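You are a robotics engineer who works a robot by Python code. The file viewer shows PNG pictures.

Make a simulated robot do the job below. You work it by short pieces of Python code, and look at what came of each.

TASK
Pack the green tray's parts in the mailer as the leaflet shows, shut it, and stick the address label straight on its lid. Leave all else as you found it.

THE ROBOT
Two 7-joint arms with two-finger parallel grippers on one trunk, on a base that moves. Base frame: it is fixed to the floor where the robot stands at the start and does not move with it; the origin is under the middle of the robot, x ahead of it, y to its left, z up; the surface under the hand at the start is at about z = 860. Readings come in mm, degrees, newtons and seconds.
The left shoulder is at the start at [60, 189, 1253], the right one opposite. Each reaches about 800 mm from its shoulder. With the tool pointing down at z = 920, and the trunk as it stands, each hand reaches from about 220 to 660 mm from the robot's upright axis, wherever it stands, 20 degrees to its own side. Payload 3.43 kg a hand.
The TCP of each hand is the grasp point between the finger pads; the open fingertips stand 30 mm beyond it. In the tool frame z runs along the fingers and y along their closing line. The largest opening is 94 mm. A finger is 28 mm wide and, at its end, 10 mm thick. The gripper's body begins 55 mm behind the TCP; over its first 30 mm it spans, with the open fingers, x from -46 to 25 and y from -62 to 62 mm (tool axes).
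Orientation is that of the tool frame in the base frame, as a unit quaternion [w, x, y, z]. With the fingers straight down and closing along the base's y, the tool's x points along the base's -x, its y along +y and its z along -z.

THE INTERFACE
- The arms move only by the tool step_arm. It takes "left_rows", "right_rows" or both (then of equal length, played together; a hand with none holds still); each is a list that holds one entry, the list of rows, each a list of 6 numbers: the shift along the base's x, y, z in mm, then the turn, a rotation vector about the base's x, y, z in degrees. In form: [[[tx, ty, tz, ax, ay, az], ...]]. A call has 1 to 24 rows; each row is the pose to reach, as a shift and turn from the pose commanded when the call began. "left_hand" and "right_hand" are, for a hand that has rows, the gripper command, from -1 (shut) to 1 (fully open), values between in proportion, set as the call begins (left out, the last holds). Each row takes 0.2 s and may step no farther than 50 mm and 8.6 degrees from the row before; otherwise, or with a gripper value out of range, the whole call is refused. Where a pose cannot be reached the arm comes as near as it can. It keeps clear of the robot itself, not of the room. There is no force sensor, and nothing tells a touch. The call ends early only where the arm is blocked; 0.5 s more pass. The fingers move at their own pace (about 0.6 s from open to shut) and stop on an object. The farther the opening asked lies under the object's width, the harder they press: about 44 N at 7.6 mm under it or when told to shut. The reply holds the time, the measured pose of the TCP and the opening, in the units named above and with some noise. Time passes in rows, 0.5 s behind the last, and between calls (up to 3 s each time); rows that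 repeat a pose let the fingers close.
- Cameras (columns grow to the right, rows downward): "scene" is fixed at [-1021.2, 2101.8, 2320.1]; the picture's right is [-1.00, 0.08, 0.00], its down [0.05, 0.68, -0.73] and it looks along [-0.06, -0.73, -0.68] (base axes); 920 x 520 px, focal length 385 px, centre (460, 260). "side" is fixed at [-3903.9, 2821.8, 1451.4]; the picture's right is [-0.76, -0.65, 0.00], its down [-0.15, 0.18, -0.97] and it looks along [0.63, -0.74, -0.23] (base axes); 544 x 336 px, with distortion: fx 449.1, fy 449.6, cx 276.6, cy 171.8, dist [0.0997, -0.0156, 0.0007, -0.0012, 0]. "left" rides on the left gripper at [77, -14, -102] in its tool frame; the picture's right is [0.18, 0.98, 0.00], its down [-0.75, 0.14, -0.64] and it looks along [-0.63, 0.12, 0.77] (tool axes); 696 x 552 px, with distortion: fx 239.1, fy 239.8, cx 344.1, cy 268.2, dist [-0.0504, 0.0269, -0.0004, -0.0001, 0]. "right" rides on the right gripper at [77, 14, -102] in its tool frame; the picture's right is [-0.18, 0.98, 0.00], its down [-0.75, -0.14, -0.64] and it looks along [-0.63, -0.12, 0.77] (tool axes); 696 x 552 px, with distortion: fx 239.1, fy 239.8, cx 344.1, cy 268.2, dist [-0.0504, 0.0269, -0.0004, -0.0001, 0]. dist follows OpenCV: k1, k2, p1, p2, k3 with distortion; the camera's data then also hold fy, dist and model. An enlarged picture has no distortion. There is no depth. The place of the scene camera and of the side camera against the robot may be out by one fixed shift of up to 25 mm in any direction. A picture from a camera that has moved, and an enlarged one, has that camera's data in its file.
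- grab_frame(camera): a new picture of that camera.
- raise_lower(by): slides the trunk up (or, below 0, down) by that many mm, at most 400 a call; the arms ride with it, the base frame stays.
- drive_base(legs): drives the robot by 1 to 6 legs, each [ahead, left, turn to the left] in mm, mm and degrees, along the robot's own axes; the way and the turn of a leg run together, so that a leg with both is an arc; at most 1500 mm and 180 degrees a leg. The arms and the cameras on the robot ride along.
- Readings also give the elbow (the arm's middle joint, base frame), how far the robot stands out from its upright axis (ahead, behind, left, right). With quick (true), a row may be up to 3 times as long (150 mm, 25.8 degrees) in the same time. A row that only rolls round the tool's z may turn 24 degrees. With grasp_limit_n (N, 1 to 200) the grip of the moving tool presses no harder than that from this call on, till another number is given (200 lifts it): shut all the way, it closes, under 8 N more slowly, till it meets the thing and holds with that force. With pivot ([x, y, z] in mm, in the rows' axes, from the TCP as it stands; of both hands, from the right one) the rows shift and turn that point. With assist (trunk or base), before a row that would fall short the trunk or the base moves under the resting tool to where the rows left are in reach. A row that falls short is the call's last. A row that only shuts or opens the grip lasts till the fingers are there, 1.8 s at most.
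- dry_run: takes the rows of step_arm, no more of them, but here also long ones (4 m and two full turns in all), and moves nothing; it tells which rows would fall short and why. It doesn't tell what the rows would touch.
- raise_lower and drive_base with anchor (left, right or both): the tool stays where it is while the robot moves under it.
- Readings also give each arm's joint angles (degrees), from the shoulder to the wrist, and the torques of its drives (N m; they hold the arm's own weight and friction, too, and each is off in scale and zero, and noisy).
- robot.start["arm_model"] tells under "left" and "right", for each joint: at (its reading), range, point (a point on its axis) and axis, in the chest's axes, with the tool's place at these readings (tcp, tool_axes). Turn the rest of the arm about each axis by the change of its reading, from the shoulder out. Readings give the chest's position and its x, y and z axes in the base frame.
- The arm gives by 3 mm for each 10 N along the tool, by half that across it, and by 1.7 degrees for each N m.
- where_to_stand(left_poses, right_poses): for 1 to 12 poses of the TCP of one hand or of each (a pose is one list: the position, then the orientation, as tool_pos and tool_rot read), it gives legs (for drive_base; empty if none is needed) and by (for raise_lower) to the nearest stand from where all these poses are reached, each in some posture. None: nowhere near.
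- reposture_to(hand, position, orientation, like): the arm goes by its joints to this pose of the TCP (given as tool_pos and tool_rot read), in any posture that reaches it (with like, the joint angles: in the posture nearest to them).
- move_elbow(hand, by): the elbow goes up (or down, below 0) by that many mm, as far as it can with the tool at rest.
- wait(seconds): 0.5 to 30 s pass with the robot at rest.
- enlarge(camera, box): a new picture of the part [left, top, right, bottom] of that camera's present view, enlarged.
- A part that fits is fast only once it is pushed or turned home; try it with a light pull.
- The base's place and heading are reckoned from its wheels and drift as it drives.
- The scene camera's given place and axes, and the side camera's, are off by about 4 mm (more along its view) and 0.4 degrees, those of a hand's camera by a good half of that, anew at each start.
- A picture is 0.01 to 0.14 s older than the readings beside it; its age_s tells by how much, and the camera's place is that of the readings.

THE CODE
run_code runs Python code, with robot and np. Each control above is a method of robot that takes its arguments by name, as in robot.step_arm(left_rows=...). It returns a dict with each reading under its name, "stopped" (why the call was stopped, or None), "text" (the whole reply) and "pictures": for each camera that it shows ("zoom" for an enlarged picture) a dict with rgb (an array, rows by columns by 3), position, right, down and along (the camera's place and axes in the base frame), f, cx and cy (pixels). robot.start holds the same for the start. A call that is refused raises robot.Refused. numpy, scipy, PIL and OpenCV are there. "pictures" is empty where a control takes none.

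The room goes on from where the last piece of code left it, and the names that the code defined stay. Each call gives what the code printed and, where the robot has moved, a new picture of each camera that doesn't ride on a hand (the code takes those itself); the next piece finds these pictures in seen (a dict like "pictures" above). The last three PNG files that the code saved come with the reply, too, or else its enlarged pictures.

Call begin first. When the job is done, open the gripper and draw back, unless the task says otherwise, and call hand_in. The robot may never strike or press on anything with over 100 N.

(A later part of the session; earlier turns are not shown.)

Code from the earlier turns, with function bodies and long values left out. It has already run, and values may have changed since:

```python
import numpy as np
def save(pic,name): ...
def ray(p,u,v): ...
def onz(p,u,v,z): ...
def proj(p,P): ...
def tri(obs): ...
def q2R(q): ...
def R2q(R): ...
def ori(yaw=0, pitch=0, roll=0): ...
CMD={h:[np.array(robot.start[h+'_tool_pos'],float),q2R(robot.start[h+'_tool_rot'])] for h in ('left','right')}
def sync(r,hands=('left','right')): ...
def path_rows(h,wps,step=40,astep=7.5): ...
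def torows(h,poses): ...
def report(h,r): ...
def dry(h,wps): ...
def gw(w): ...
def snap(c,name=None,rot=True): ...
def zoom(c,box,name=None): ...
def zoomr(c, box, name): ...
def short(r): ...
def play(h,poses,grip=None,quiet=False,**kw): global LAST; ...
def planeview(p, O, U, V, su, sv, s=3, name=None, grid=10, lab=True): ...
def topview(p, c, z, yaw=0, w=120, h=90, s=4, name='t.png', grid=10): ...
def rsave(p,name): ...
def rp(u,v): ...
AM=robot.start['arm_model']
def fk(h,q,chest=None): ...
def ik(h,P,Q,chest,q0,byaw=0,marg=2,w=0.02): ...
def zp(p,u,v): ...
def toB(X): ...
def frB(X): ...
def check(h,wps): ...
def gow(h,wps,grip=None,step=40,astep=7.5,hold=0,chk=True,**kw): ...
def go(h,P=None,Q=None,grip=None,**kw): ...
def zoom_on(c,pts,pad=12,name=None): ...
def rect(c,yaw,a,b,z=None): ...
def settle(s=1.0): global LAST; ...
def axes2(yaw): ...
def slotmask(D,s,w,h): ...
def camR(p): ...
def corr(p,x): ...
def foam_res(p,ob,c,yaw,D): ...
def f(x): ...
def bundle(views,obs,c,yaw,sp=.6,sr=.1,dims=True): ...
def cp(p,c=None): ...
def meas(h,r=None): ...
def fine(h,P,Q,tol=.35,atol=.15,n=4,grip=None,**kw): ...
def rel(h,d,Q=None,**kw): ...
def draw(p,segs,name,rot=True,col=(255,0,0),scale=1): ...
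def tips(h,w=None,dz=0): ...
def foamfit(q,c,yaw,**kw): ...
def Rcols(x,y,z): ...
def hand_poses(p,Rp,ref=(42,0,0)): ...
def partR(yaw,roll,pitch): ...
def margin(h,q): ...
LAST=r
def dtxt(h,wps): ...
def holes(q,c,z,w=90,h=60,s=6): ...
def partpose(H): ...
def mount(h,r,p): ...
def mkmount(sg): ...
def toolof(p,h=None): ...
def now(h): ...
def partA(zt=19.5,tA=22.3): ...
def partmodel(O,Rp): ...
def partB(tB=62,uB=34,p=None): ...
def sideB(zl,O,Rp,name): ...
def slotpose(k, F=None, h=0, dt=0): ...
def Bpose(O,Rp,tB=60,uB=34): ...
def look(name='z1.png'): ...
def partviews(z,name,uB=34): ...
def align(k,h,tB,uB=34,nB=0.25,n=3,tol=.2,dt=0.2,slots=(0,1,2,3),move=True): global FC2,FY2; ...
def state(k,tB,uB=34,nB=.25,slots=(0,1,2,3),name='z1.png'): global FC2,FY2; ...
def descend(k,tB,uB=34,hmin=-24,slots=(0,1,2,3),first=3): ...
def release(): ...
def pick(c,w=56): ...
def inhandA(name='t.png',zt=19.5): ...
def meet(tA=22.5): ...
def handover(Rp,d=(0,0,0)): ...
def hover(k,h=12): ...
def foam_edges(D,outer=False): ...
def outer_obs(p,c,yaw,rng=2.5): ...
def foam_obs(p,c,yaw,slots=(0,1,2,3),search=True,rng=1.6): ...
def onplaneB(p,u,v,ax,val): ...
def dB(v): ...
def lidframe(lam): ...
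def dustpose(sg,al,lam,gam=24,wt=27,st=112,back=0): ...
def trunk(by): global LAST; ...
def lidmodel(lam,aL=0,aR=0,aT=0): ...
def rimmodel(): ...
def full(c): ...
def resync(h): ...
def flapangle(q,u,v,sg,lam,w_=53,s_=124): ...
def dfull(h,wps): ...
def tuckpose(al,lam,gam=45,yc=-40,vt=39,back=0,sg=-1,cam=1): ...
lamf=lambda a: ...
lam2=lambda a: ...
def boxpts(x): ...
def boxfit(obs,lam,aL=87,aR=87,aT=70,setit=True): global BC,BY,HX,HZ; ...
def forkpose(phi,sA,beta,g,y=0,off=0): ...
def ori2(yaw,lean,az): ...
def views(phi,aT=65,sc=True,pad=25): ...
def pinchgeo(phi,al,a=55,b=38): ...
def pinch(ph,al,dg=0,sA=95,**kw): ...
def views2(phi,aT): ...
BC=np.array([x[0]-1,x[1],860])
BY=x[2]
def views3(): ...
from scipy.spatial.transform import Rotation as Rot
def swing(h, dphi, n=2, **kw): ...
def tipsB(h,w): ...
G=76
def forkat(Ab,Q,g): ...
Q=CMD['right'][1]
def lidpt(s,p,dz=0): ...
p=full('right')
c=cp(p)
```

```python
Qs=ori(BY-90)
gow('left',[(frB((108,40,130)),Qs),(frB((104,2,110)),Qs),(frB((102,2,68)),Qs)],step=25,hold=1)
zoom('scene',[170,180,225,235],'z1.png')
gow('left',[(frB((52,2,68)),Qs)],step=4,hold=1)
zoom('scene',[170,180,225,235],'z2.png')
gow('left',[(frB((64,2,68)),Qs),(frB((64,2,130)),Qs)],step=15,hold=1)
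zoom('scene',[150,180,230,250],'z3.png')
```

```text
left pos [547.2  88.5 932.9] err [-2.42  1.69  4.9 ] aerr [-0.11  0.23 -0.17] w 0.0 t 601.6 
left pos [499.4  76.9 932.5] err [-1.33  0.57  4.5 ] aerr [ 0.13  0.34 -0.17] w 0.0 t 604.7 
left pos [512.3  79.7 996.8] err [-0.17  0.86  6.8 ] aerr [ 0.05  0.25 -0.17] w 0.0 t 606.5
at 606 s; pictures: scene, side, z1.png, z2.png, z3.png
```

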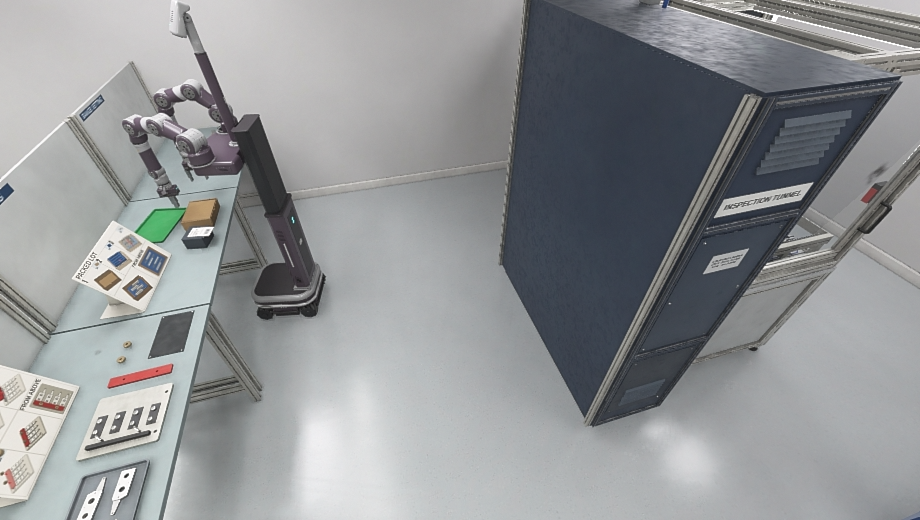

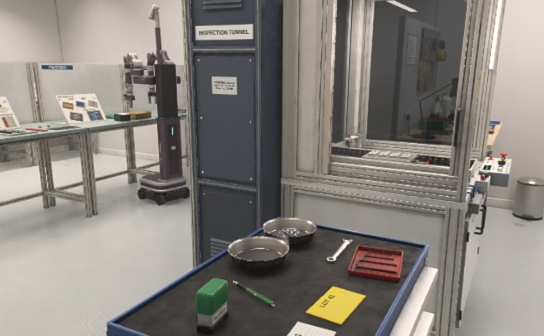

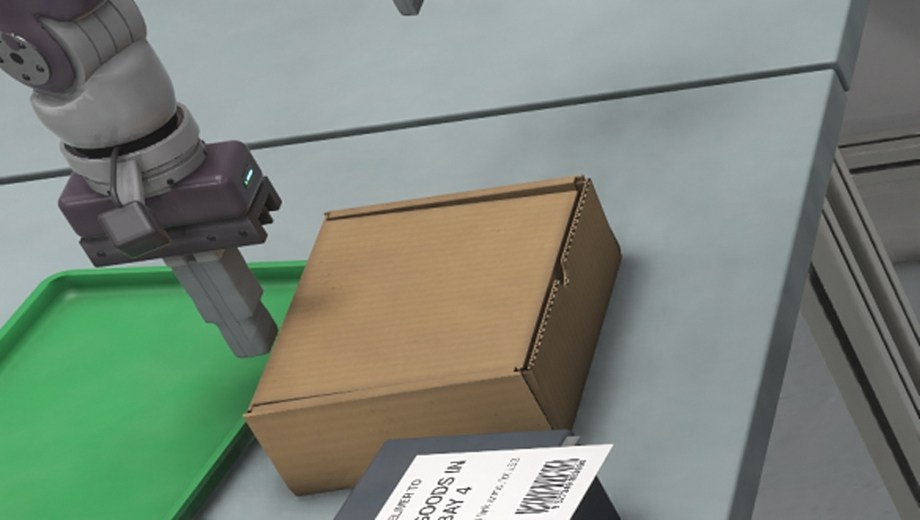

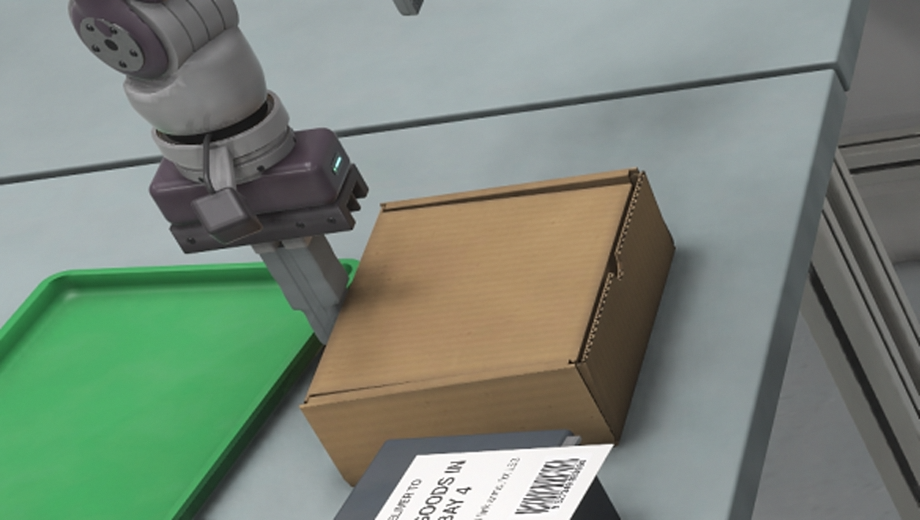

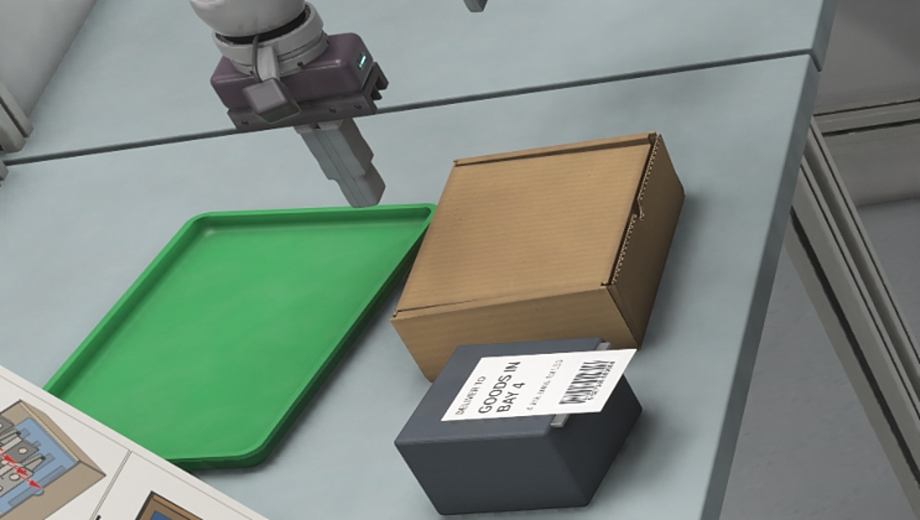

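```python
print(AM['left']['range'],AM['right']['range'])
def oriH(yaw,dip=0,side=1):
    # fingers along yaw, dipping by dip; closing line vertical; side=+1: camera (tool x) to the left
    a=np.radians(yaw); d=np.radians(dip)
    z=np.array([np.cos(a)*np.cos(d),np.sin(a)*np.cos(d),-np.sin(d)]); x=side*np.array([-np.sin(a),np.cos(a),0])
    return Rcols(x,np.cross(z,x),z)
def quat(Q): x,y,z,w=Q.as_quat(); return [w,x,y,z]
for side in (1,-1):
    poses=[[*p,*quat(q)] for p,q in [((236,291,939),oriH(1,0,side)),((170,291,939),oriH(1,0,side)),((190,291,1000),oriH(1,0,side)),((345,43,975),oriH(12,20,side)),((300,33,990),oriH(12,20,side))]]
    r=robot.where_to_stand(left_poses=poses); print(side,r['text'])
print(LAST['left_joint angles'],LAST['right_joint angles'],LAST['chest position'])
```

```text
[[-129.0, 129.0], [-18.0, 155.0], [-26.0, 95.0], [2.0, 147.0], [-164.0, 164.0], [-115.0, 55.0], [-172.0, 172.0]] [[-129.0, 129.0], [-18.0, 155.0], [-26.0, 95.0], [2.0, 147.0], [-164.0, 164.0], [-115.0, 55.0], [-172.0, 172.0]]
1 legs: [[-225.0, 0.0, 0.0]]
by: -100.0
-1 legs: [[-225.0, 0.0, 0.0]]
by: -100.0
[-17.8, 63.8, 20.7, 92.7, 2.2, 2.9, -62.4] [-4.0, 38.5, 52.9, 88.5, -118.4, -0.2, 20.2] [118.5, -1.7, 1420.9]
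at 606 s; pictures: scene, side
```

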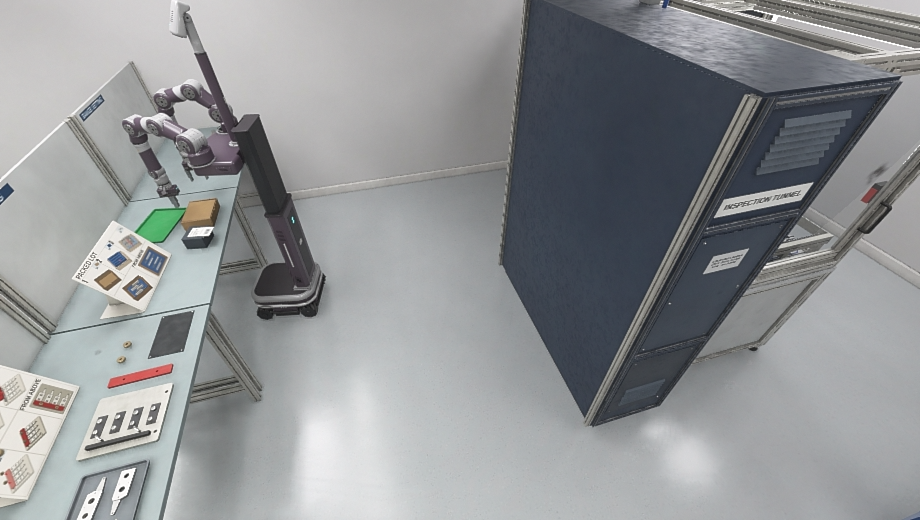

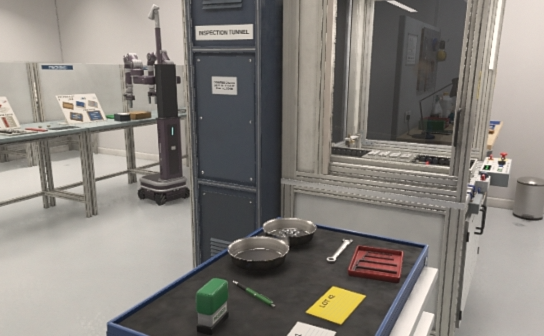

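```python
BC=np.array([412.,57.,860.])
def segd(A,B):
    a=np.vstack([np.linspace(A[i],A[i+1],8) for i in range(len(A)-1)]); b=np.vstack([np.linspace(B[i],B[i+1],8) for i in range(len(B)-1)])
    return np.linalg.norm(a[:,None]-b[None],axis=2).min()
def chain(h,q,ch):
    P,Q,pts,ax=fk(h,q,ch); return np.vstack([pts,P])
qL0=[0,60,20,90,0,-80,0]; qR0=LAST['right_joint angles']
np.set_printoptions(precision=0,suppress=True)
for bx,cz in [(-110,1320),(-160,1320),(-160,1250),(-200,1280)]:
  ch=[bx,0,cz]; print('base',bx,cz)
  for side in (1,-1):
    q=[0,60,20,90,0,-80,-90*side]
    for nm,p,Q in [('pre',(170,291,939),oriH(1,0,side)),('pick',(236,291,939),oriH(1,0,side)),('up',(200,291,1010),oriH(1,0,side)),('place',(345,43,975),oriH(12,20,side))]:
        best=None
        for q7 in (-90,90):
            qq=list(q); qq[6]=q7
            s,e=ik('left',p,Q,ch,qq)
            if best is None or e+0.001*np.abs(s-qq).sum()<best[1]: best=(s,e+0.001*np.abs(s-qq).sum())
        print('  ',side,nm,best[0],round(best[1],1),chain('left',best[0],ch)[[3,5]].ravel())
    cl=chain('left',best[0],ch)
  for nm,p,Q in [('press',frB((45,0,97)),ori(BY+90)),('press2',frB((45,0,97)),ori(BY)),('view',frB((20,-20,190)),ori(BY+90))]:
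    s,e=ik('right',p,Q,ch,qR0); print('   R',nm,s,round(e,1),chain('right',s,ch)[[3,5]].ravel(),round(segd(cl,chain('right',s,ch))))
np.set_printoptions(precision=2,suppress=True)
```

```text
base -110 1320
   1 pre [  81.   93.   44.   82.  -82.  -96. -128.] 0.3 [ -13.  427. 1173.  -35.  287.  939.]
   1 pick [  51.   91.   43.   80.  -55. -111. -117.] 0.3 [ 107.  380. 1184.   31.  287.  939.]
   1 up [  65.   75.   52.   93.  -70. -106. -127.] 0.3 [  57.  423. 1239.   -5.  287. 1010.]
   1 place [-42.  70.  28.  94.  51. -78. -80.] 0.1 [ 174.  -13. 1317.  157.    3. 1045.]
   -1 pre [ 81.  93.  44.  82. -82. -96.  52.] 0.3 [ -13.  427. 1173.  -35.  287.  939.]
   -1 pick [  51.   91.   43.   80.  -55. -111.   63.] 0.3 [ 107.  380. 1184.   31.  287.  939.]
   -1 up [  65.   75.   52.   93.  -70. -106.   53.] 0.3 [  57.  423. 1239.   -5.  287. 1010.]
   -1 place [-42.  70.  28.  94.  51. -78. 100.] 0.1 [ 174.  -13. 1317.  157.    3. 1045.]
   R press [ -23.   89.  -12.   59. -162.  -40.   87.] 46.2 [ 246.  -66. 1327.  442.   16. 1157.] 77
   R press2 [-27.  95. -12.  43.  -0.  53.  15.] 5.7 [ 235.  -46. 1292.  449.   63. 1162.] 53
   R view [ -21.   71.  -12.   79. -162.  -39.   85.] 43.5 [ 233.  -80. 1424.  427.   -5. 1248.] 111
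base -160 1320
   1 pre [  57.   91.   44.   80.  -61. -109. -120.] 0.3 [  35.  393. 1181.  -35.  287.  939.]
   1 pick [  37.   90.   38.   79.  -40. -112. -107.] 0.2 [ 108.  345. 1194.   31.  287.  939.]
   1 up [  46.   70.   55.   88.  -50. -113. -115.] 0.2 [  79.  375. 1255.   -5.  287. 1010.]
   1 place [-36.  72.  23.  89.  46. -73. -86.] 0.1 [ 148.    9. 1318.  157.    3. 1045.]
   -1 pre [  57.   91.   44.   80.  -61. -109.   60.] 0.3 [  35.  393. 1181.  -35.  287.  939.]
   -1 pick [  37.   90.   38.   79.  -40. -112.   73.] 0.2 [ 108.  345. 1194.   31.  287.  939.]
   -1 up [  46.   70.   55.   88.  -50. -113.   65.] 0.2 [  79.  375. 1254.   -5.  287. 1010.]
   -1 place [-36.  72.  23.  89.  46. -73.  94.] 0.1 [ 148.    9. 1318.  157.    3. 1045.]
   R press [ -20.   97.  -12.   40. -162.  -48.   87.] 58.9 [ 199.  -80. 1282.  426.    3. 1157.] 90
   R press2 [-25.  99. -12.  33.  -0.  53.  13.] 31.3 [ 187.  -57. 1268.  416.   48. 1164.] 62
   R view [ -19.   79.  -12.   61. -162.  -48.   85.] 52.0 [ 198.  -89. 1382.  422.  -14. 1246.] 109
base -160 1250
   1 pre [  57.   74.   52.   93.  -62. -111. -123.] 0.3 [  43.  406. 1172.  -35.  287.  939.]
   1 pick [  37.   70.   52.   87.  -40. -113. -108.] 0.2 [ 111.  348. 1193.   31.  287.  939.]
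   1 up [  46.   53.   60.  101.  -50. -113. -115.] 0.2 [  79.  375. 1255.   -5.  287. 1010.]
   1 place [-36.  59.  24. 100.  47. -72. -87.] 0.1 [ 141.   14. 1317.  157.    3. 1045.]
   -1 pre [  57.   74.   52.   93.  -62. -111.   57.] 0.3 [  43.  405. 1172.  -35.  287.  939.]
   -1 pick [  37.   70.   52.   87.  -40. -113.   72.] 0.2 [ 111.  348. 1193.   31.  287.  939.]
   -1 up [  46.   52.   60.  101.  -50. -113.   65.] 0.2 [  79.  375. 1254.   -5.  287. 1010.]
   -1 place [-36.  59.  24. 100.  47. -72.  93.] 0.1 [ 141.   14. 1317.  157.    3. 1045.]
   R press [ -20.   88.  -12.   46. -162.  -53.   88.] 58.0 [ 201.  -81. 1263.  436.    4. 1153.] 92
   R press2 [-25.  87. -12.  45.  -0.  53.  13.] 29.0 [ 191.  -56. 1265.  419.   50. 1160.] 66
   R view [ -18.   71.  -12.   62. -162.  -55.   86.] 55.5 [ 188.  -95. 1353.  426.  -17. 1244.] 109
base -200 1280
   1 pre [  43.   78.   50.   84.  -47. -113. -113.] 0.2 [  48.  365. 1187.  -35.  287.  939.]
   1 pick [  30.   81.   38.   86.  -31. -111. -103.] 0.2 [ 101.  328. 1200.   31.  287.  939.]
   1 up [  36.   60.   55.   94.  -39. -113. -107.] 0.2 [  75.  346. 1264.   -5.  287. 1010.]
   1 place [-32.  67.  20.  91.  44. -69. -91.] 0.1 [ 119.   26. 1314.  157.    3. 1045.]
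   -1 pre [  43.   78.   50.   84.  -47. -113.   67.] 0.2 [  48.  365. 1187.  -35.  287.  939.]
   -1 pick [  30.   81.   38.   86.  -31. -111.   77.] 0.2 [ 101.  328. 1199.   31.  287.  939.]
   -1 up [  36.   60.   55.   94.  -39. -113.   73.] 0.2 [  75.  346. 1264.   -5.  287. 1010.]
   -1 place [-32.  67.  20.  91.  44. -69.  89.] 0.1 [ 119.   26. 1314.  157.    3. 1045.]
   R press [ -18.   97.  -12.   32. -162.  -54.   87.] 71.3 [ 162.  -89. 1244.  406.   -7. 1155.] 81
   R press2 [-23.  96. -12.  32.  -0.  53.  11.] 50.3 [ 153.  -64. 1247.  391.   38. 1161.] 67
   R view [ -17.   83.  -12.   43. -162.  -61.   87.] 61.4 [ 165.  -99. 1320.  416.  -24. 1244.] 106
at 606 s; pictures: none, as the robot has not moved
```

```python
RG=np.array(AM['left']['range'])
def marg(q): return np.minimum(q-RG[:,0],RG[:,1]-q).min()
def ikm(h,p,Q,ch,seeds,byaw=0):
    best=None
    for m in (25,15,8,2):
        for q0 in seeds:
            s,e=ik(h,p,Q,ch,q0,byaw=byaw,marg=m,w=0.005)
            if e<1.0: return s,m
    return s,-e
def chainw(h,q,ch,byaw):
    P,Q,pts,ax=fk(h,q); return Rot.from_euler('z',byaw,degrees=True).apply(np.vstack([pts,P]))+np.array(ch,float)
np.set_printoptions(precision=0,suppress=True)
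print('pick')
for bx in (-110,-170,-230):
  for by in (0,100,200):
    for cz in (1400,1320,1240):
      ch=[bx,by,cz]; out=[]
      for p in ((180,291,939),(236,291,939),(190,291,1000)):
        s,m=ikm('left',p,oriH(1,0,1),ch,[[40,80,40,80,-40,-100,-110],[-30,80,20,80,40,-90,-80]]); out.append(round(m))
      print(ch,out,s)
np.set_printoptions(precision=2,suppress=True)
```

```text
pick
[-110, 0, 1400] [25, 15, 15] [  70.   88.   62.   60.  -72. -100. -118.]
[-110, 0, 1320] [25, 8, 15] [  70.   61.   80.   69.  -72. -100. -118.]
[-110, 0, 1240] [25, 8, 15] [-110.   96.   71.   97.   92.  -69.   -6.]
[-110, 100, 1400] [2, 8, -12] [ -24.   84.   93.   30.   30. -113.  -77.]
[-110, 100, 1320] [-12, 2, -20] [ -43.   62.   93.   63.   54. -113.  -60.]
[-110, 100, 1240] [-16, -22, -23] [ -47.   40.   93.   89.   60. -113.  -54.]
[-110, 200, 1400] [25, 15, 15] [ 109.  120.   55.   66.  -99.  -74. -150.]
[-110, 200, 1320] [15, 8, 15] [ 110.  100.   77.   72.  -97.  -73. -157.]
[-110, 200, 1240] [15, 8, 15] [ -70.   43.   78.   92.   74. -100.  -58.]
[-170, 0, 1400] [15, 15, 8] [  46.   86.   60.   59.  -48. -107. -108.]
[-170, 0, 1320] [8, 15, 8] [  46.   60.   78.   67.  -48. -107. -108.]
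[-170, 0, 1240] [8, 8, 8] [  46.   37.   81.   86.  -48. -107. -108.]
[-170, 100, 1400] [8, 15, 2] [  -0.   81.   82.   40.    1. -113.  -89.]
[-170, 100, 1320] [2, 8, -11] [  -1.   53.   93.   59.    2. -113.  -89.]
[-170, 100, 1240] [-20, 2, -14] [  -1.   28.   93.   86.    2. -113.  -89.]
[-170, 200, 1400] [15, 15, 8] [ -46.   88.   56.   62.   50. -107.  -70.]
[-170, 200, 1320] [8, 15, 8] [ -46.   61.   75.   70.   50. -107.  -70.]
[-170, 200, 1240] [8, 8, 8] [ -46.   39.   79.   88.   50. -107.  -70.]
[-230, 0, 1400] [15, 15, 15] [  33.   81.   69.   42.  -32. -100.  -96.]
[-230, 0, 1320] [15, 15, 8] [  33.   63.   65.   72.  -33. -107. -101.]
[-230, 0, 1240] [8, 15, 8] [  33.   44.   67.   89.  -33. -107. -101.]
[-230, 100, 1400] [15, 15, 8] [  -0.   81.   71.   45.    1. -107.  -90.]
[-230, 100, 1320] [8, 15, 8] [  -0.   54.   87.   56.    1. -107.  -90.]
[-230, 100, 1240] [2, 8, 2] [  -0.   40.   76.   87.    1. -113.  -89.]
[-230, 200, 1400] [15, 15, 15] [ -33.   81.   68.   43.   34. -100.  -83.]
[-230, 200, 1320] [15, 15, 8] [ -33.   64.   63.   73.   36. -107.  -78.]
[-230, 200, 1240] [8, 15, 8] [ -33.   45.   66.   90.   36. -107.  -78.]
at 606 s; pictures: none, as the robot has not moved
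```

```python
np.set_printoptions(precision=0,suppress=True)
res=[]
for u in (-380,-440,-500):      # base position in box frame
  for v in (-60,-120,-180):
    for hy in (12,30):
      for cz in (1400,1320):
        b=frB((u,v,0)); ch=[b[0],b[1],cz]
        sl,ml=ikm('left',frB((-66,0,112)),oriH(BY,20,1),ch,[[20,70,40,90,-20,-90,-100]],hy)
        sl2,ml2=ikm('left',frB((-120,0,125)),oriH(BY,20,1),ch,[sl],hy)
        sr,mr=ikm('right',frB((40,0,97)),ori(BY+90),ch,[[0,60,20,80,0,20,-90]],hy)
        d=segd(chainw('left',sl,ch,hy)[:-1],chainw('right',sr,ch,hy)[:-1])
        print((u,v,hy,cz),round(ml),round(ml2),round(mr),round(d),sl,sr)
np.set_printoptions(precision=2,suppress=True)
```

```text
(-380, -60, 12, 1400) 25 25 25 132 [-64.  83.  48.  81.  58. -86. -61.] [-35.  75.  17.  67.  -0.  21. -55.]
(-380, -60, 12, 1320) 25 25 25 117 [-64.  65.  52.  98.  58. -87. -59.] [-35.  60.  18.  78.  -0.  23. -55.]
(-380, -60, 30, 1400) 25 25 25 170 [-66.  82.  43.  80.  45. -87. -71.] [-18.  66.  25.  80.  -0.   9. -54.]
(-380, -60, 30, 1320) 25 25 25 135 [-66.  65.  47.  96.  44. -89. -70.] [-18.  52.  25.  91.  -0.  12. -54.]
(-380, -120, 12, 1400) 15 25 25 103 [-48.  85.  54.  81.  45. -98. -61.] [-41.  82.  11.  58.  -0.  29. -49.]
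(-380, -120, 12, 1320) 15 25 25 103 [ -48.   64.   63.   95.   45. -100.  -59.] [-41.  69.   8.  73.  -0.  30. -49.]
(-380, -120, 30, 1400) 25 15 25 172 [-50.  72.  70.  62.  30. -90. -78.] [-25.  71.  20.  72.  -0.  16. -47.]
(-380, -120, 30, 1320) 15 15 25 146 [ -50.   65.   52.   98.   30. -100.  -72.] [-25.  57.  21.  83.  -0.  19. -47.]
(-380, -180, 12, 1400) 8 15 15 108 [  -7.   78.   75.   65.    7. -107.  -85.] [-46.  98.  -8.  51.  -0.  40. -44.]
(-380, -180, 12, 1320) 2 8 15 89 [  -7.   60.   76.   87.    7. -113.  -85.] [-46.  77.   5.  59.  -0.  40. -44.]
(-380, -180, 30, 1400) 15 8 25 151 [ -26.   77.   63.   70.    8. -100.  -86.] [-30.  78.  14.  63.  -0.  25. -42.]
(-380, -180, 30, 1320) 15 8 25 148 [ -26.   52.   75.   83.    8. -100.  -86.] [-30.  63.  16.  73.  -0.  27. -42.]
(-440, -60, 12, 1400) 25 25 15 106 [-46.  82.  44.  80.  43. -89. -71.] [-31.  85.   9.  54.  -0.  33. -59.]
(-440, -60, 12, 1320) 25 25 15 94 [-46.  63.  51.  94.  43. -90. -70.] [-31.  69.  12.  65.  -0.  34. -59.]
(-440, -60, 30, 1400) 25 25 25 165 [-55.  83.  37.  77.  35. -84. -79.] [-13.  73.  19.  70.  -0.  18. -59.]
(-440, -60, 30, 1320) 25 25 25 139 [-55.  65.  41.  93.  34. -86. -78.] [-13.  59.  20.  81.  -0.  21. -59.]
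(-440, -120, 12, 1400) 15 15 8 79 [-29.  83.  47.  82.  28. -99. -75.] [-36.  95.   1.  41.  -0.  43. -54.]
(-440, -120, 12, 1320) 15 15 8 78 [ -29.   62.   57.   94.   28. -100.  -74.] [-36.  77.   6.  55.  -0.  42. -54.]
(-440, -120, 30, 1400) 25 15 25 156 [-41.  80.  45.  76.  21. -90. -82.] [-20.  79.  14.  62.  -0.  26. -52.]
(-440, -120, 30, 1320) 25 15 25 148 [-41.  58.  56.  87.  21. -90. -82.] [-20.  64.  16.  73.  -0.  28. -52.]
(-440, -180, 12, 1400) 15 8 -12 125 [  -4.   76.   65.   69.    4. -100.  -88.] [-41. 110. -12.  27.  -0.  53. -49.]
(-440, -180, 12, 1320) 15 8 -2 124 [  -4.   52.   77.   82.    3. -100.  -88.] [-41.  95. -12.  44.  -0.  53. -49.]
(-440, -180, 30, 1400) 25 15 15 164 [-23.  75.  59.  66.   5. -90. -88.] [-25.  88.   7.  50.  -0.  36. -47.]
(-440, -180, 30, 1320) 25 15 15 164 [-23.  52.  69.  79.   5. -90. -88.] [-25.  72.  10.  62.  -0.  36. -47.]
(-500, -60, 12, 1400) 25 25 2 89 [-35.  83.  38.  78.  33. -86. -79.] [-28. 109. -12.  30.  -0.  53. -63.]
(-500, -60, 12, 1320) 25 25 8 83 [-35.  65.  42.  94.  33. -87. -78.] [-28.  86.  -5.  52.  -0.  47. -62.]
(-500, -60, 30, 1400) 25 25 25 158 [-47.  85.  31.  73.  28. -78. -86.] [-10.  83.  10.  58.  -0.  30. -62.]
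(-500, -60, 30, 1320) 25 25 25 138 [-47.  67.  35.  88.  28. -79. -85.] [-10.  74.  -1.  77.  -0.  30. -62.]
(-500, -120, 12, 1400) 25 15 -19 109 [-20.  79.  49.  73.  19. -90. -83.] [-33. 111. -12.  24.  -0.  53. -57.]
(-500, -120, 12, 1320) 25 15 -8 109 [-20.  57.  60.  85.  19. -90. -83.] [-33.  96. -12.  42.  -0.  53. -57.]
(-500, -120, 30, 1400) 25 25 15 151 [-36.  84.  34.  75.  17. -83. -86.] [-16.  91.   4.  46.  -0.  39. -56.]
(-500, -120, 30, 1320) 25 25 15 143 [-36.  66.  38.  91.  17. -84. -85.] [-16.  74.   8.  59.  -0.  39. -56.]
(-500, -180, 12, 1400) 25 15 -43 142 [ -2.  74.  60.  66.   2. -90. -89.] [-38. 113. -12.  20.  -0.  52. -52.]
(-500, -180, 12, 1320) 25 15 -28 142 [ -2.  51.  70.  79.   2. -90. -89.] [-38.  99. -12.  34.  -0.  53. -52.]
(-500, -180, 30, 1400) 25 25 -3 159 [-22.  83.  35.  77.   4. -85. -89.] [-21. 109. -12.  30.  -0.  53. -51.]
(-500, -180, 30, 1320) 25 25 2 155 [-22.  66.  39.  92.   4. -87. -89.] [-21.  85.   1.  45.  -0.  49. -51.]
at 606 s; pictures: none, as the robot has not moved
```

```python
np.set_printoptions(precision=0,suppress=True)
for bx in (-20,-70,-120):
  for by in (-40,-100,-160):
    for hy in (30,45):
        cz=1400; ch=[bx,by,cz]; ms=[]; s=[30,80,45,75,-60,-95,-120]; S=[]
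        for p,Q in (((180,291,939),oriH(1,0,1)),((236,291,939),oriH(1,0,1)),((190,291,1000),oriH(1,0,1)),(frB((-66,0,112)),oriH(BY,20,1)),(frB((-120,0,125)),oriH(BY,20,1))):
            s,m=ikm('left',p,Q,ch,[s],hy); ms.append(round(m)); S.append(s)
        sr,mr=ikm('right',frB((40,0,97)),ori(BY+90),ch,[[0,60,20,80,0,20,-90]],hy)
        sr2,mr2=ikm('right',frB((40,0,200)),ori(BY+90),ch,[sr],hy)
        d=segd(chainw('left',S[3],ch,hy)[:-1],chainw('right',sr,ch,hy)[:-1])
        print((bx,by,hy),ms,round(mr),round(mr2),round(d),S[1],S[3],sr)
np.set_printoptions(precision=2,suppress=True)
```

```text
(-20, -40, 30) [15, 15, 15, 25, 25] 25 25 174 [  25.  105.   42.   51.  -56. -100. -104.] [-64.  79.  44.  65.  44. -75. -84.] [ -6.  70.  22.  75.  -0.  14. -65.]
(-20, -40, 45) [15, 15, 15, 25, 25] 25 25 145 [  2. 108.  31.  53. -47. -98. -99.] [-71.  80.  44.  58.  38. -71. -89.] [ 11.  64.  28.  83.  -1.   4. -67.]
(-20, -100, 30) [15, 15, 15, 25, 25] 25 25 164 [ 34. 108.  30.  53. -64. -95. -99.] [-52.  82.  39.  74.  32. -83. -81.] [-13.  75.  17.  67.  -0.  21. -59.]
(-20, -100, 45) [25, 25, 15, 25, 25] 25 25 200 [ 11. 104.  45.  27. -55. -88. -87.] [-60.  75.  56.  51.  27. -71. -89.] [  4.  68.  24.  77.  -0.  11. -61.]
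(-20, -160, 30) [25, 25, 25, 25, 25] 25 15 182 [ 40. 108.  33.  37. -69. -89. -88.] [-38.  71.  66.  53.  19. -79. -87.] [-18.  88.  -1.  63.  -0.  30. -54.]
(-20, -160, 45) [25, 25, 25, 25, 25] 25 25 209 [ 17. 115.  17.  41. -62. -87. -84.] [-48.  78.  46.  63.  14. -77. -88.] [ -2.  74.  18.  69.  -0.  20. -55.]
(-70, -40, 30) [15, 15, 15, 25, 25] 25 25 193 [ 13. 106.  37.  50. -43. -99. -98.] [-59.  77.  51.  48.  42. -67. -93.] [ -3.  76.  16.  66.  -0.  22. -69.]
(-70, -40, 45) [15, 25, 15, 25, 25] 25 25 159 [ -7. 104.  43.  33. -37. -90. -90.] [-67.  83.  41.  47.  37. -63. -96.] [ 15.  69.  23.  76.  -0.  12. -72.]
(-70, -100, 30) [15, 25, 15, 25, 25] 25 15 183 [ 24. 104.  45.  31. -53. -90. -90.] [-48.  76.  52.  53.  30. -71. -89.] [ -9.  83.   9.  58.  -0.  30. -63.]
(-70, -100, 45) [25, 25, 25, 25, 25] 25 25 208 [  3. 109.  33.  32. -47. -86. -85.] [-58.  78.  51.  43.  26. -63. -94.] [  8.  73.  18.  69.  -0.  19. -65.]
(-70, -160, 30) [25, 25, 25, 25, 25] 8 15 175 [ 31. 112.  23.  41. -60. -88. -86.] [-36.  75.  53.  55.  18. -73. -89.] [-14.  94.   2.  42.  -0.  42. -58.]
(-70, -160, 45) [25, 25, 25, 25, 25] 25 25 200 [ 10. 119.  12.  36. -55. -82. -79.] [-47.  88.  25.  68.  14. -71. -90.] [  2.  80.  13.  60.  -0.  27. -59.]
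(-120, -40, 30) [15, 25, 15, 25, 25] 15 15 197 [  5. 103.  48.  29. -34. -90. -90.] [-55.  83.  43.  43.  40. -61. -98.] [  1.  84.   9.  54.  -0.  32. -73.]
(-120, -40, 45) [25, 25, 25, 25, 25] 25 25 175 [-13. 108.  37.  27. -31. -83. -86.] [ -65.   88.   38.   33.   38.  -53. -103.] [ 18.  75.  17.  67.  -0.  21. -75.]
(-120, -100, 30) [25, 25, 25, 25, 25] 8 8 193 [ 15. 106.  40.  27. -44. -85. -86.] [-46.  78.  53.  38.  30. -61. -95.] [ -5.  94.   2.  42.  -0.  42. -67.]
(-120, -100, 45) [25, 25, 25, 25, 25] 25 25 211 [ -4. 117.  15.  38. -41. -82. -83.] [-56.  89.  29.  49.  26. -58. -96.] [ 12.  81.  12.  59.  -0.  28. -69.]
(-120, -160, 30) [25, 25, 25, 25, 25] -10 2 158 [ 23. 116.  15.  39. -52. -84. -82.] [-35.  84.  35.  60.  18. -68. -90.] [-10. 110. -12.  27.  -0.  53. -62.]
(-120, -160, 45) [25, 25, 25, 25, 25] 15 15 200 [  3. 129.  -0.  27. -50. -74. -72.] [-47.  95.  13.  65.  15. -62. -92.] [  6.  89.   5.  48.  -0.  38. -63.]
at 606 s; pictures: none, as the robot has not moved
```

```python
resync('left'); resync('right')
go('left',np.array([490,120,1045.]),CMD['left'][1],step=30)
go('right',np.array([470,-170,1045.]),CMD['right'][1],grip=-1,step=30)
r=robot.drive_base(legs=[[-196,0,0],[0,-107,0],[0,0,40]]); LAST=r; print(r['stopped'])
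settle(1.0); resync('left'); resync('right'); print(LAST['text'])
```

```text
left pos [ 489.7  119.6 1044.3] err [-0.3 -0.4 -0.7] aerr [ 0.2   0.12 -0.12] w 0.0 t 607.6 
right pos [ 472.1 -170.9 1042.9] err [ 2.1 -0.9 -2.1] aerr [-0.1   0.26  0.13] w 0.0 t 608.3 
None
time: 613.4
left_tool_pos: [123.9, 228.2, 1045.0]
left_tool_rot: [-0.001, 0.316, 0.949, -0.002]
left_gripper_width: 0.0
left_joint angles: [-12.3, 52.1, 24.2, 104.3, 0.4, -0.5, -66.0]
left_joint torques: [0.05, -13.03, -5.33, -0.75, -0.01, 0.05, 0.02]
left_elbow: [93.1, 214.3, 1520.8]
right_tool_pos: [301.8, -0.4, 1042.9]
right_tool_rot: [0.0, 0.949, -0.315, -0.003]
right_gripper_width: 0.0
right_joint angles: [-3.6, 38.7, 47.7, 93.4, -118.4, -0.3, 19.8]
right_joint torques: [-0.51, -11.13, -6.2, -0.66, 0.07, 0.06, -0.02]
right_elbow: [276.9, -26.6, 1520.6]
trunk travel left (down, up): [-993.0, -3.0]
robot x, y, heading: [-76.5, -108.5, 41.3]
stands out: [434.0, 258.0, 267.0, 274.0]
chest position: [-74.9, -106.6, 1420.5]
chest axes: [[0.7522, 0.6589, -0.0019], [-0.6589, 0.7522, 0.0002], [0.0016, 0.0011, 1.0]]
at 613 s; pictures: scene, side
```

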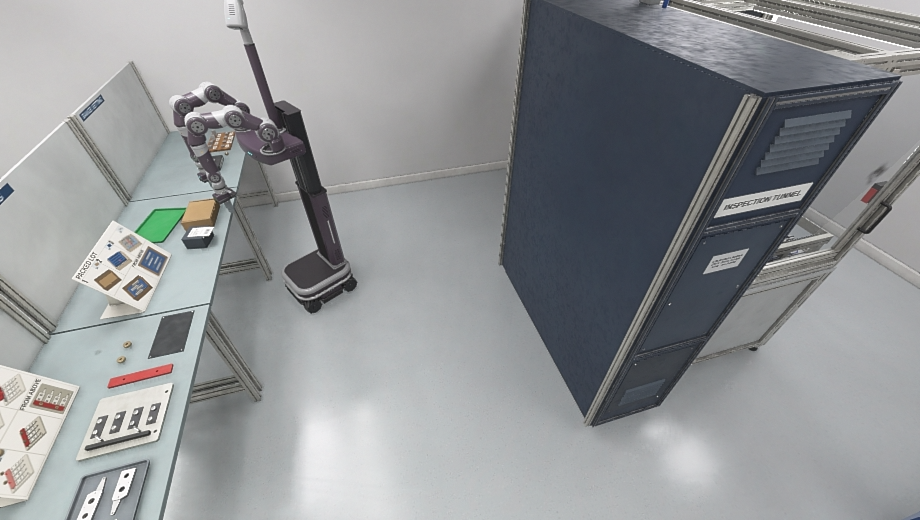

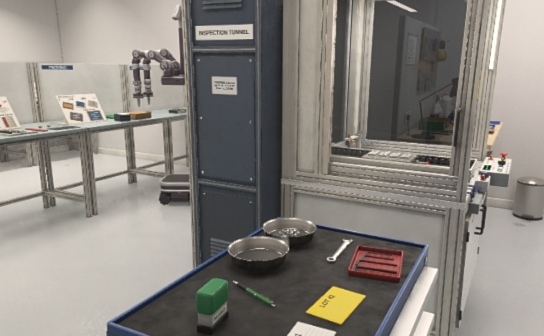

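```python
LC=np.array([[250,254,939],[247,329,939],[360,333,939],[361,256,939]],float)
go('left',np.array([335,262,1020.]),ori(-30),grip=1,step=30,hold=1); settle(.6)
LA=zoom_on('left',np.vstack([LC,LC+[-25,-25,0],LC+[25,25,0]]),pad=8); draw(cp(LA),[],'z1.png',scale=2)
topview(cp(LA),(305,292),939,yaw=0,w=70,h=90,s=6,name='t.png')
```

```text
left pos [ 334.3  260.7 1020.8] err [-0.7 -1.3  0.8] aerr [-0.   -0.   -0.02] w 93.8 t 615.7
at 616 s; pictures: scene, side, z1.png, t.png
```

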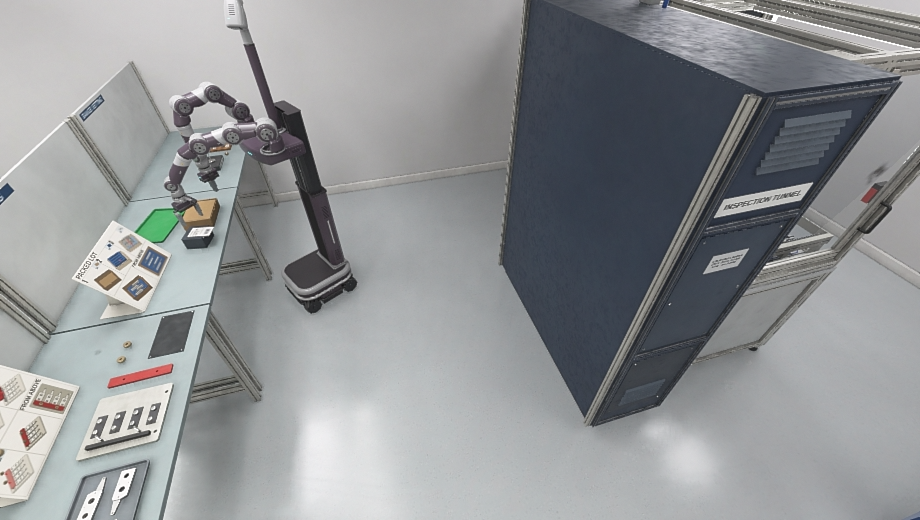

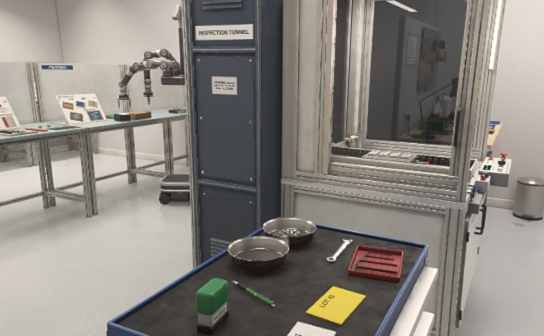

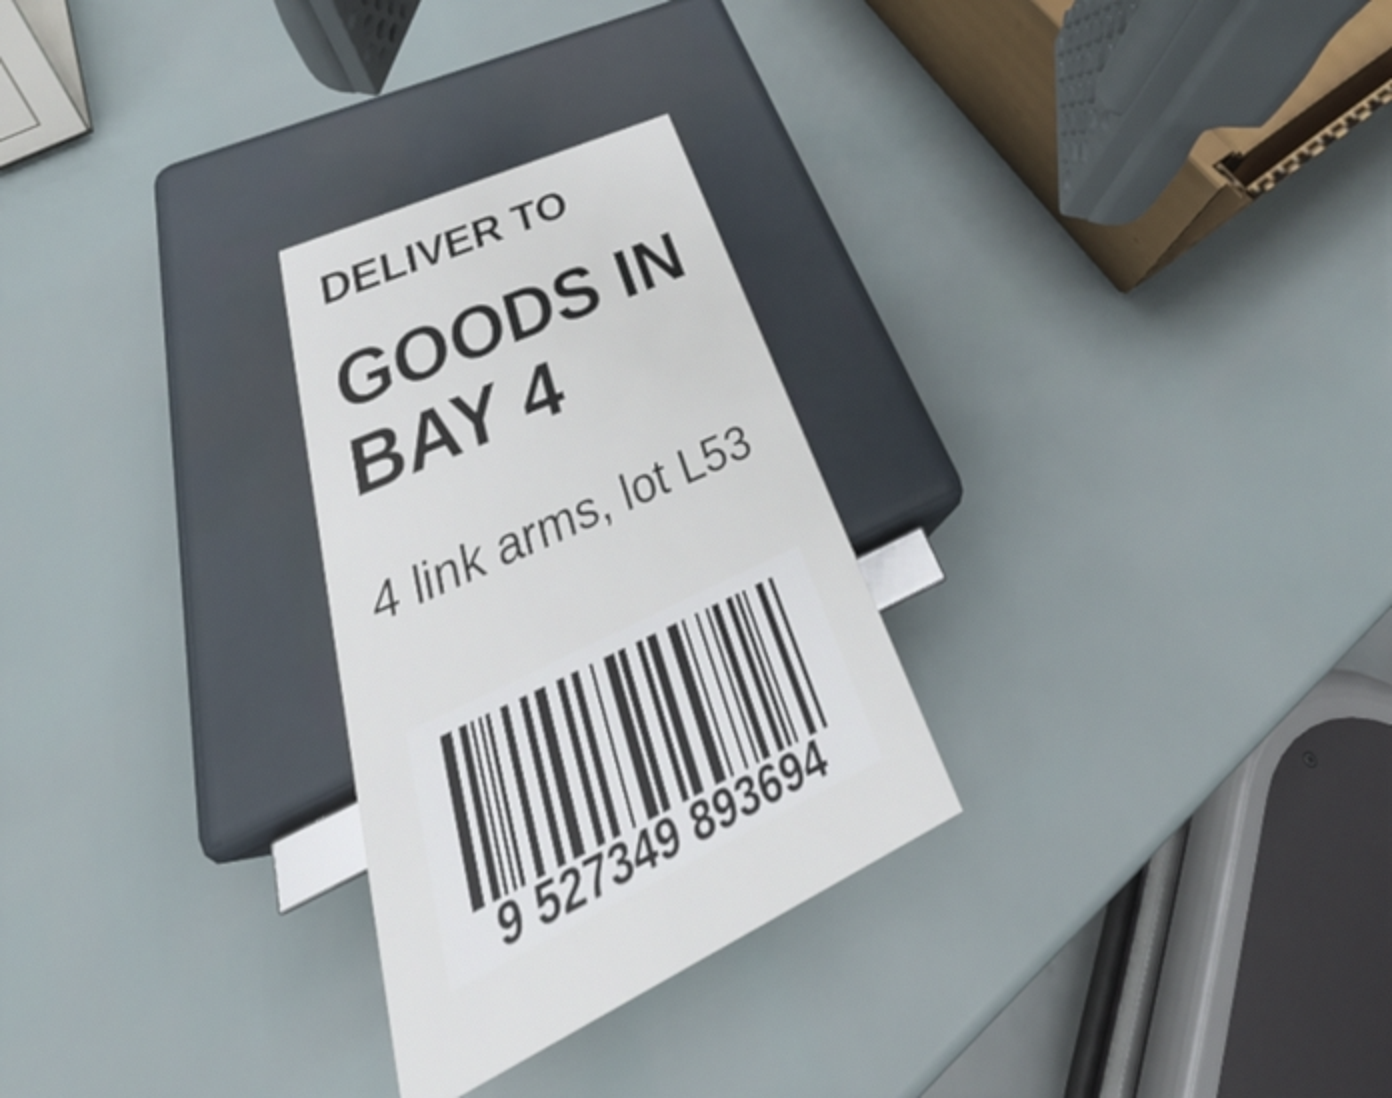

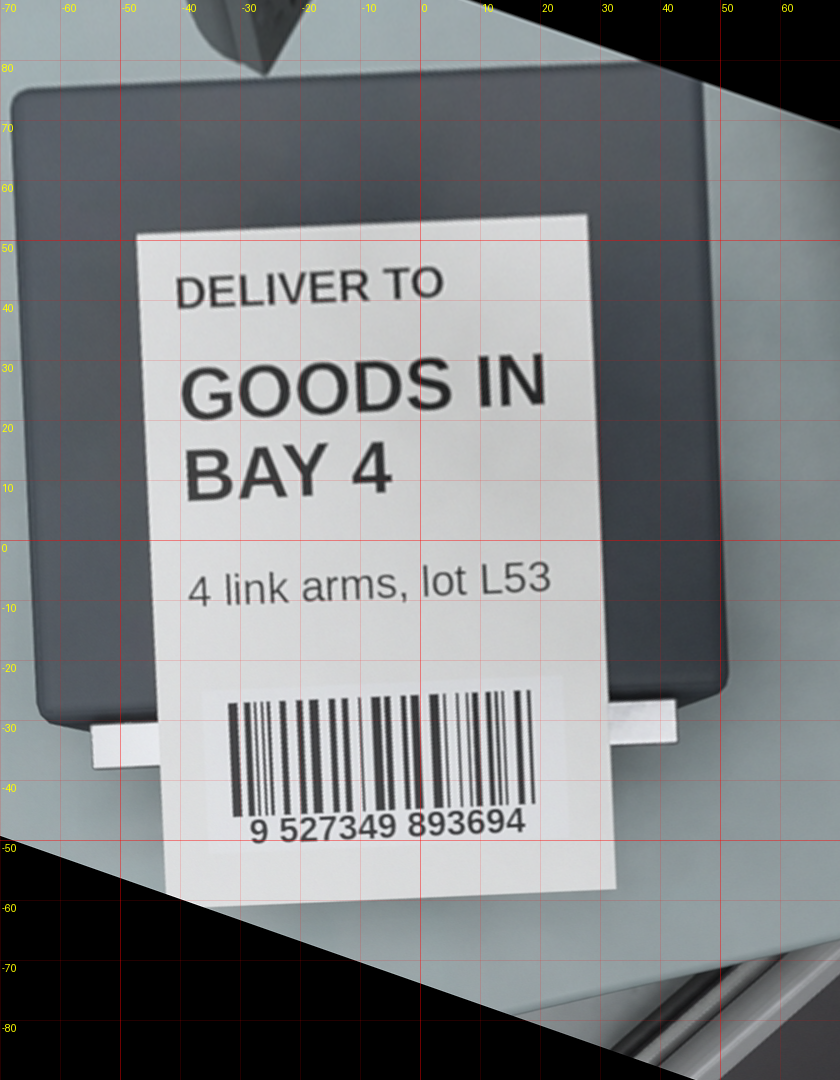

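```python
LC=np.array([[246.9,259.3,939],[243.6,334.4,939],[356,339.3,939],[359.3,264.2,939]],float)
go('left',np.array([250,280,1005.]),ori(0,pitch=15),step=30,hold=1); settle(.6)
LB=zoom_on('left',np.vstack([LC,LC+[-20,-20,0],LC+[20,20,0]]),pad=8); draw(cp(LB),[np.vstack([LC,LC[:1]])],'z1.png',scale=2)
topview(cp(LB),(305,292),939,yaw=0,w=70,h=90,s=6,name='t.png')
```

```text
left pos [ 248.6  279.9 1007.7] err [-1.4 -0.1  2.7] aerr [-0.11  0.07 -0.01] w 93.8 t 618.6
at 619 s; pictures: scene, side, z1.png, t.png
```

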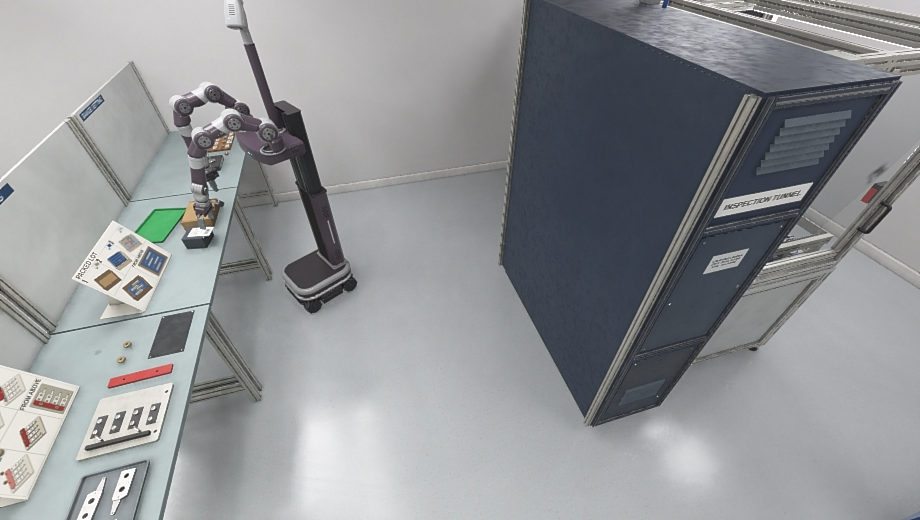

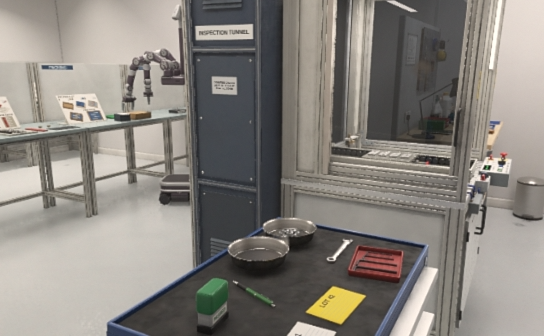

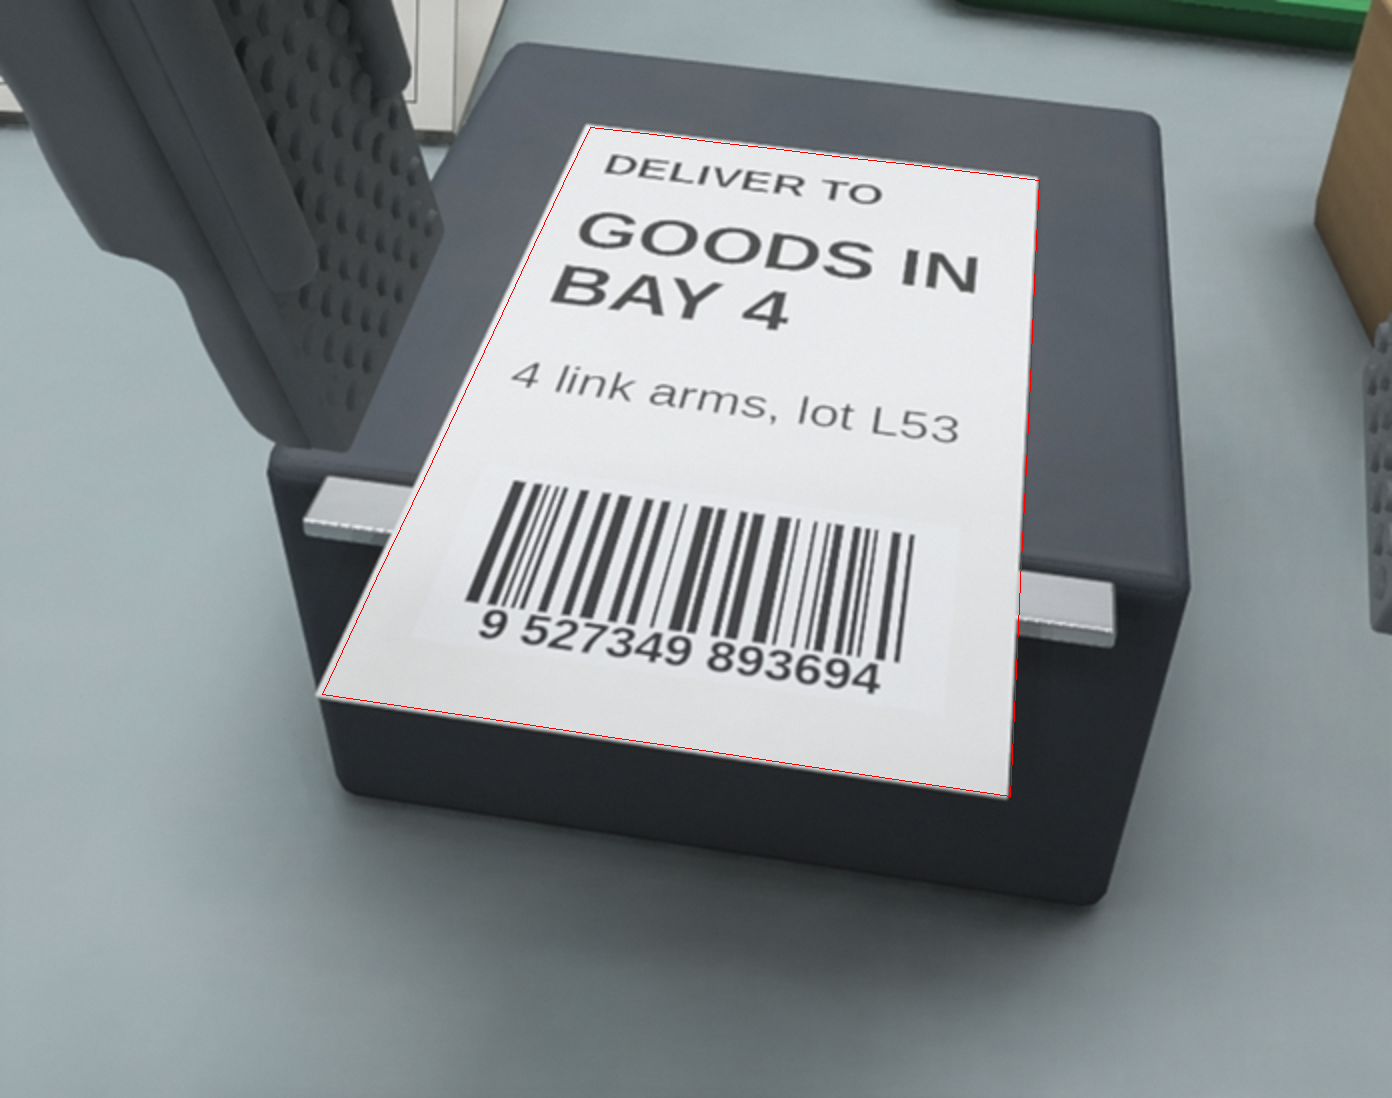

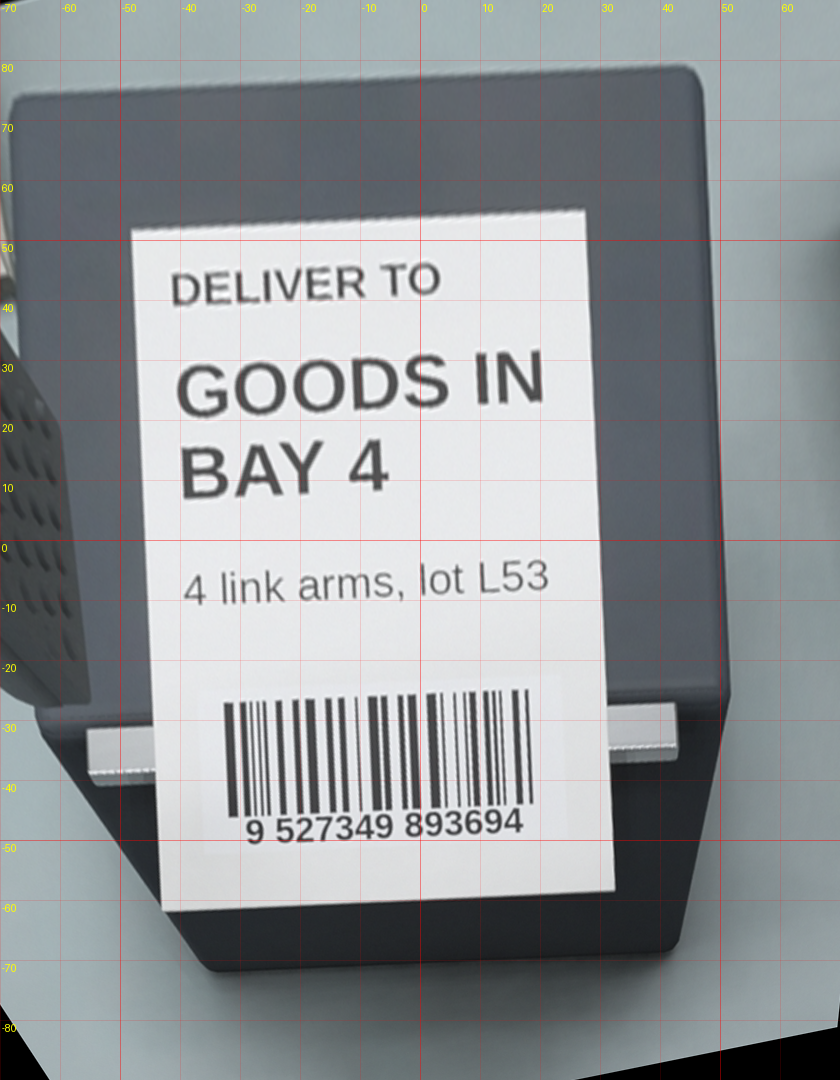

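```python
LF=np.array([245.2,297.1,939.2]); LY=2.5
ul=np.array([np.cos(np.radians(LY)),np.sin(np.radians(LY)),0])
print(LAST['left_joint angles'],LAST['chest position'])
for side,y0 in ((1,-90),(-1,90)):
    w=[(np.array([190,280,1020.]),ori(0,pitch=15)),(np.array([160,285,1015.]),oriH(LY,70,side)),(np.array([160,290,1000.]),oriH(LY,35,side)),(LF-ul*85+[0,0,30],oriH(LY,0,side)),(LF-ul*60,oriH(LY,0,side)),(LF-ul*12,oriH(LY,0,side))]
    print(side,dfull('left',w))
```

```text
[-11.1, 58.2, 38.4, 65.0, 54.6, 9.2, -83.7] [-75.7, -106.2, 1419.8]
1 left hand would fall short: row 3, 4, 5, 6, 7 (row 3: joint 3, 7 at its end (1 is at the shoulder); short by 5.0 mm and 7.0 degrees; another posture of the arm reaches the last pose; with assist the robot looks for a place from which the rows are in reach)
-1 left hand would fall short: row 5, 6, 7 (row 5: joint 3, 6 at its end (1 is at the shoulder); short by 27.0 mm and 35.0 degrees; another posture of the arm reaches the last pose; with assist the robot looks for a place from which the rows are in reach)
at 619 s; pictures: scene, side
```

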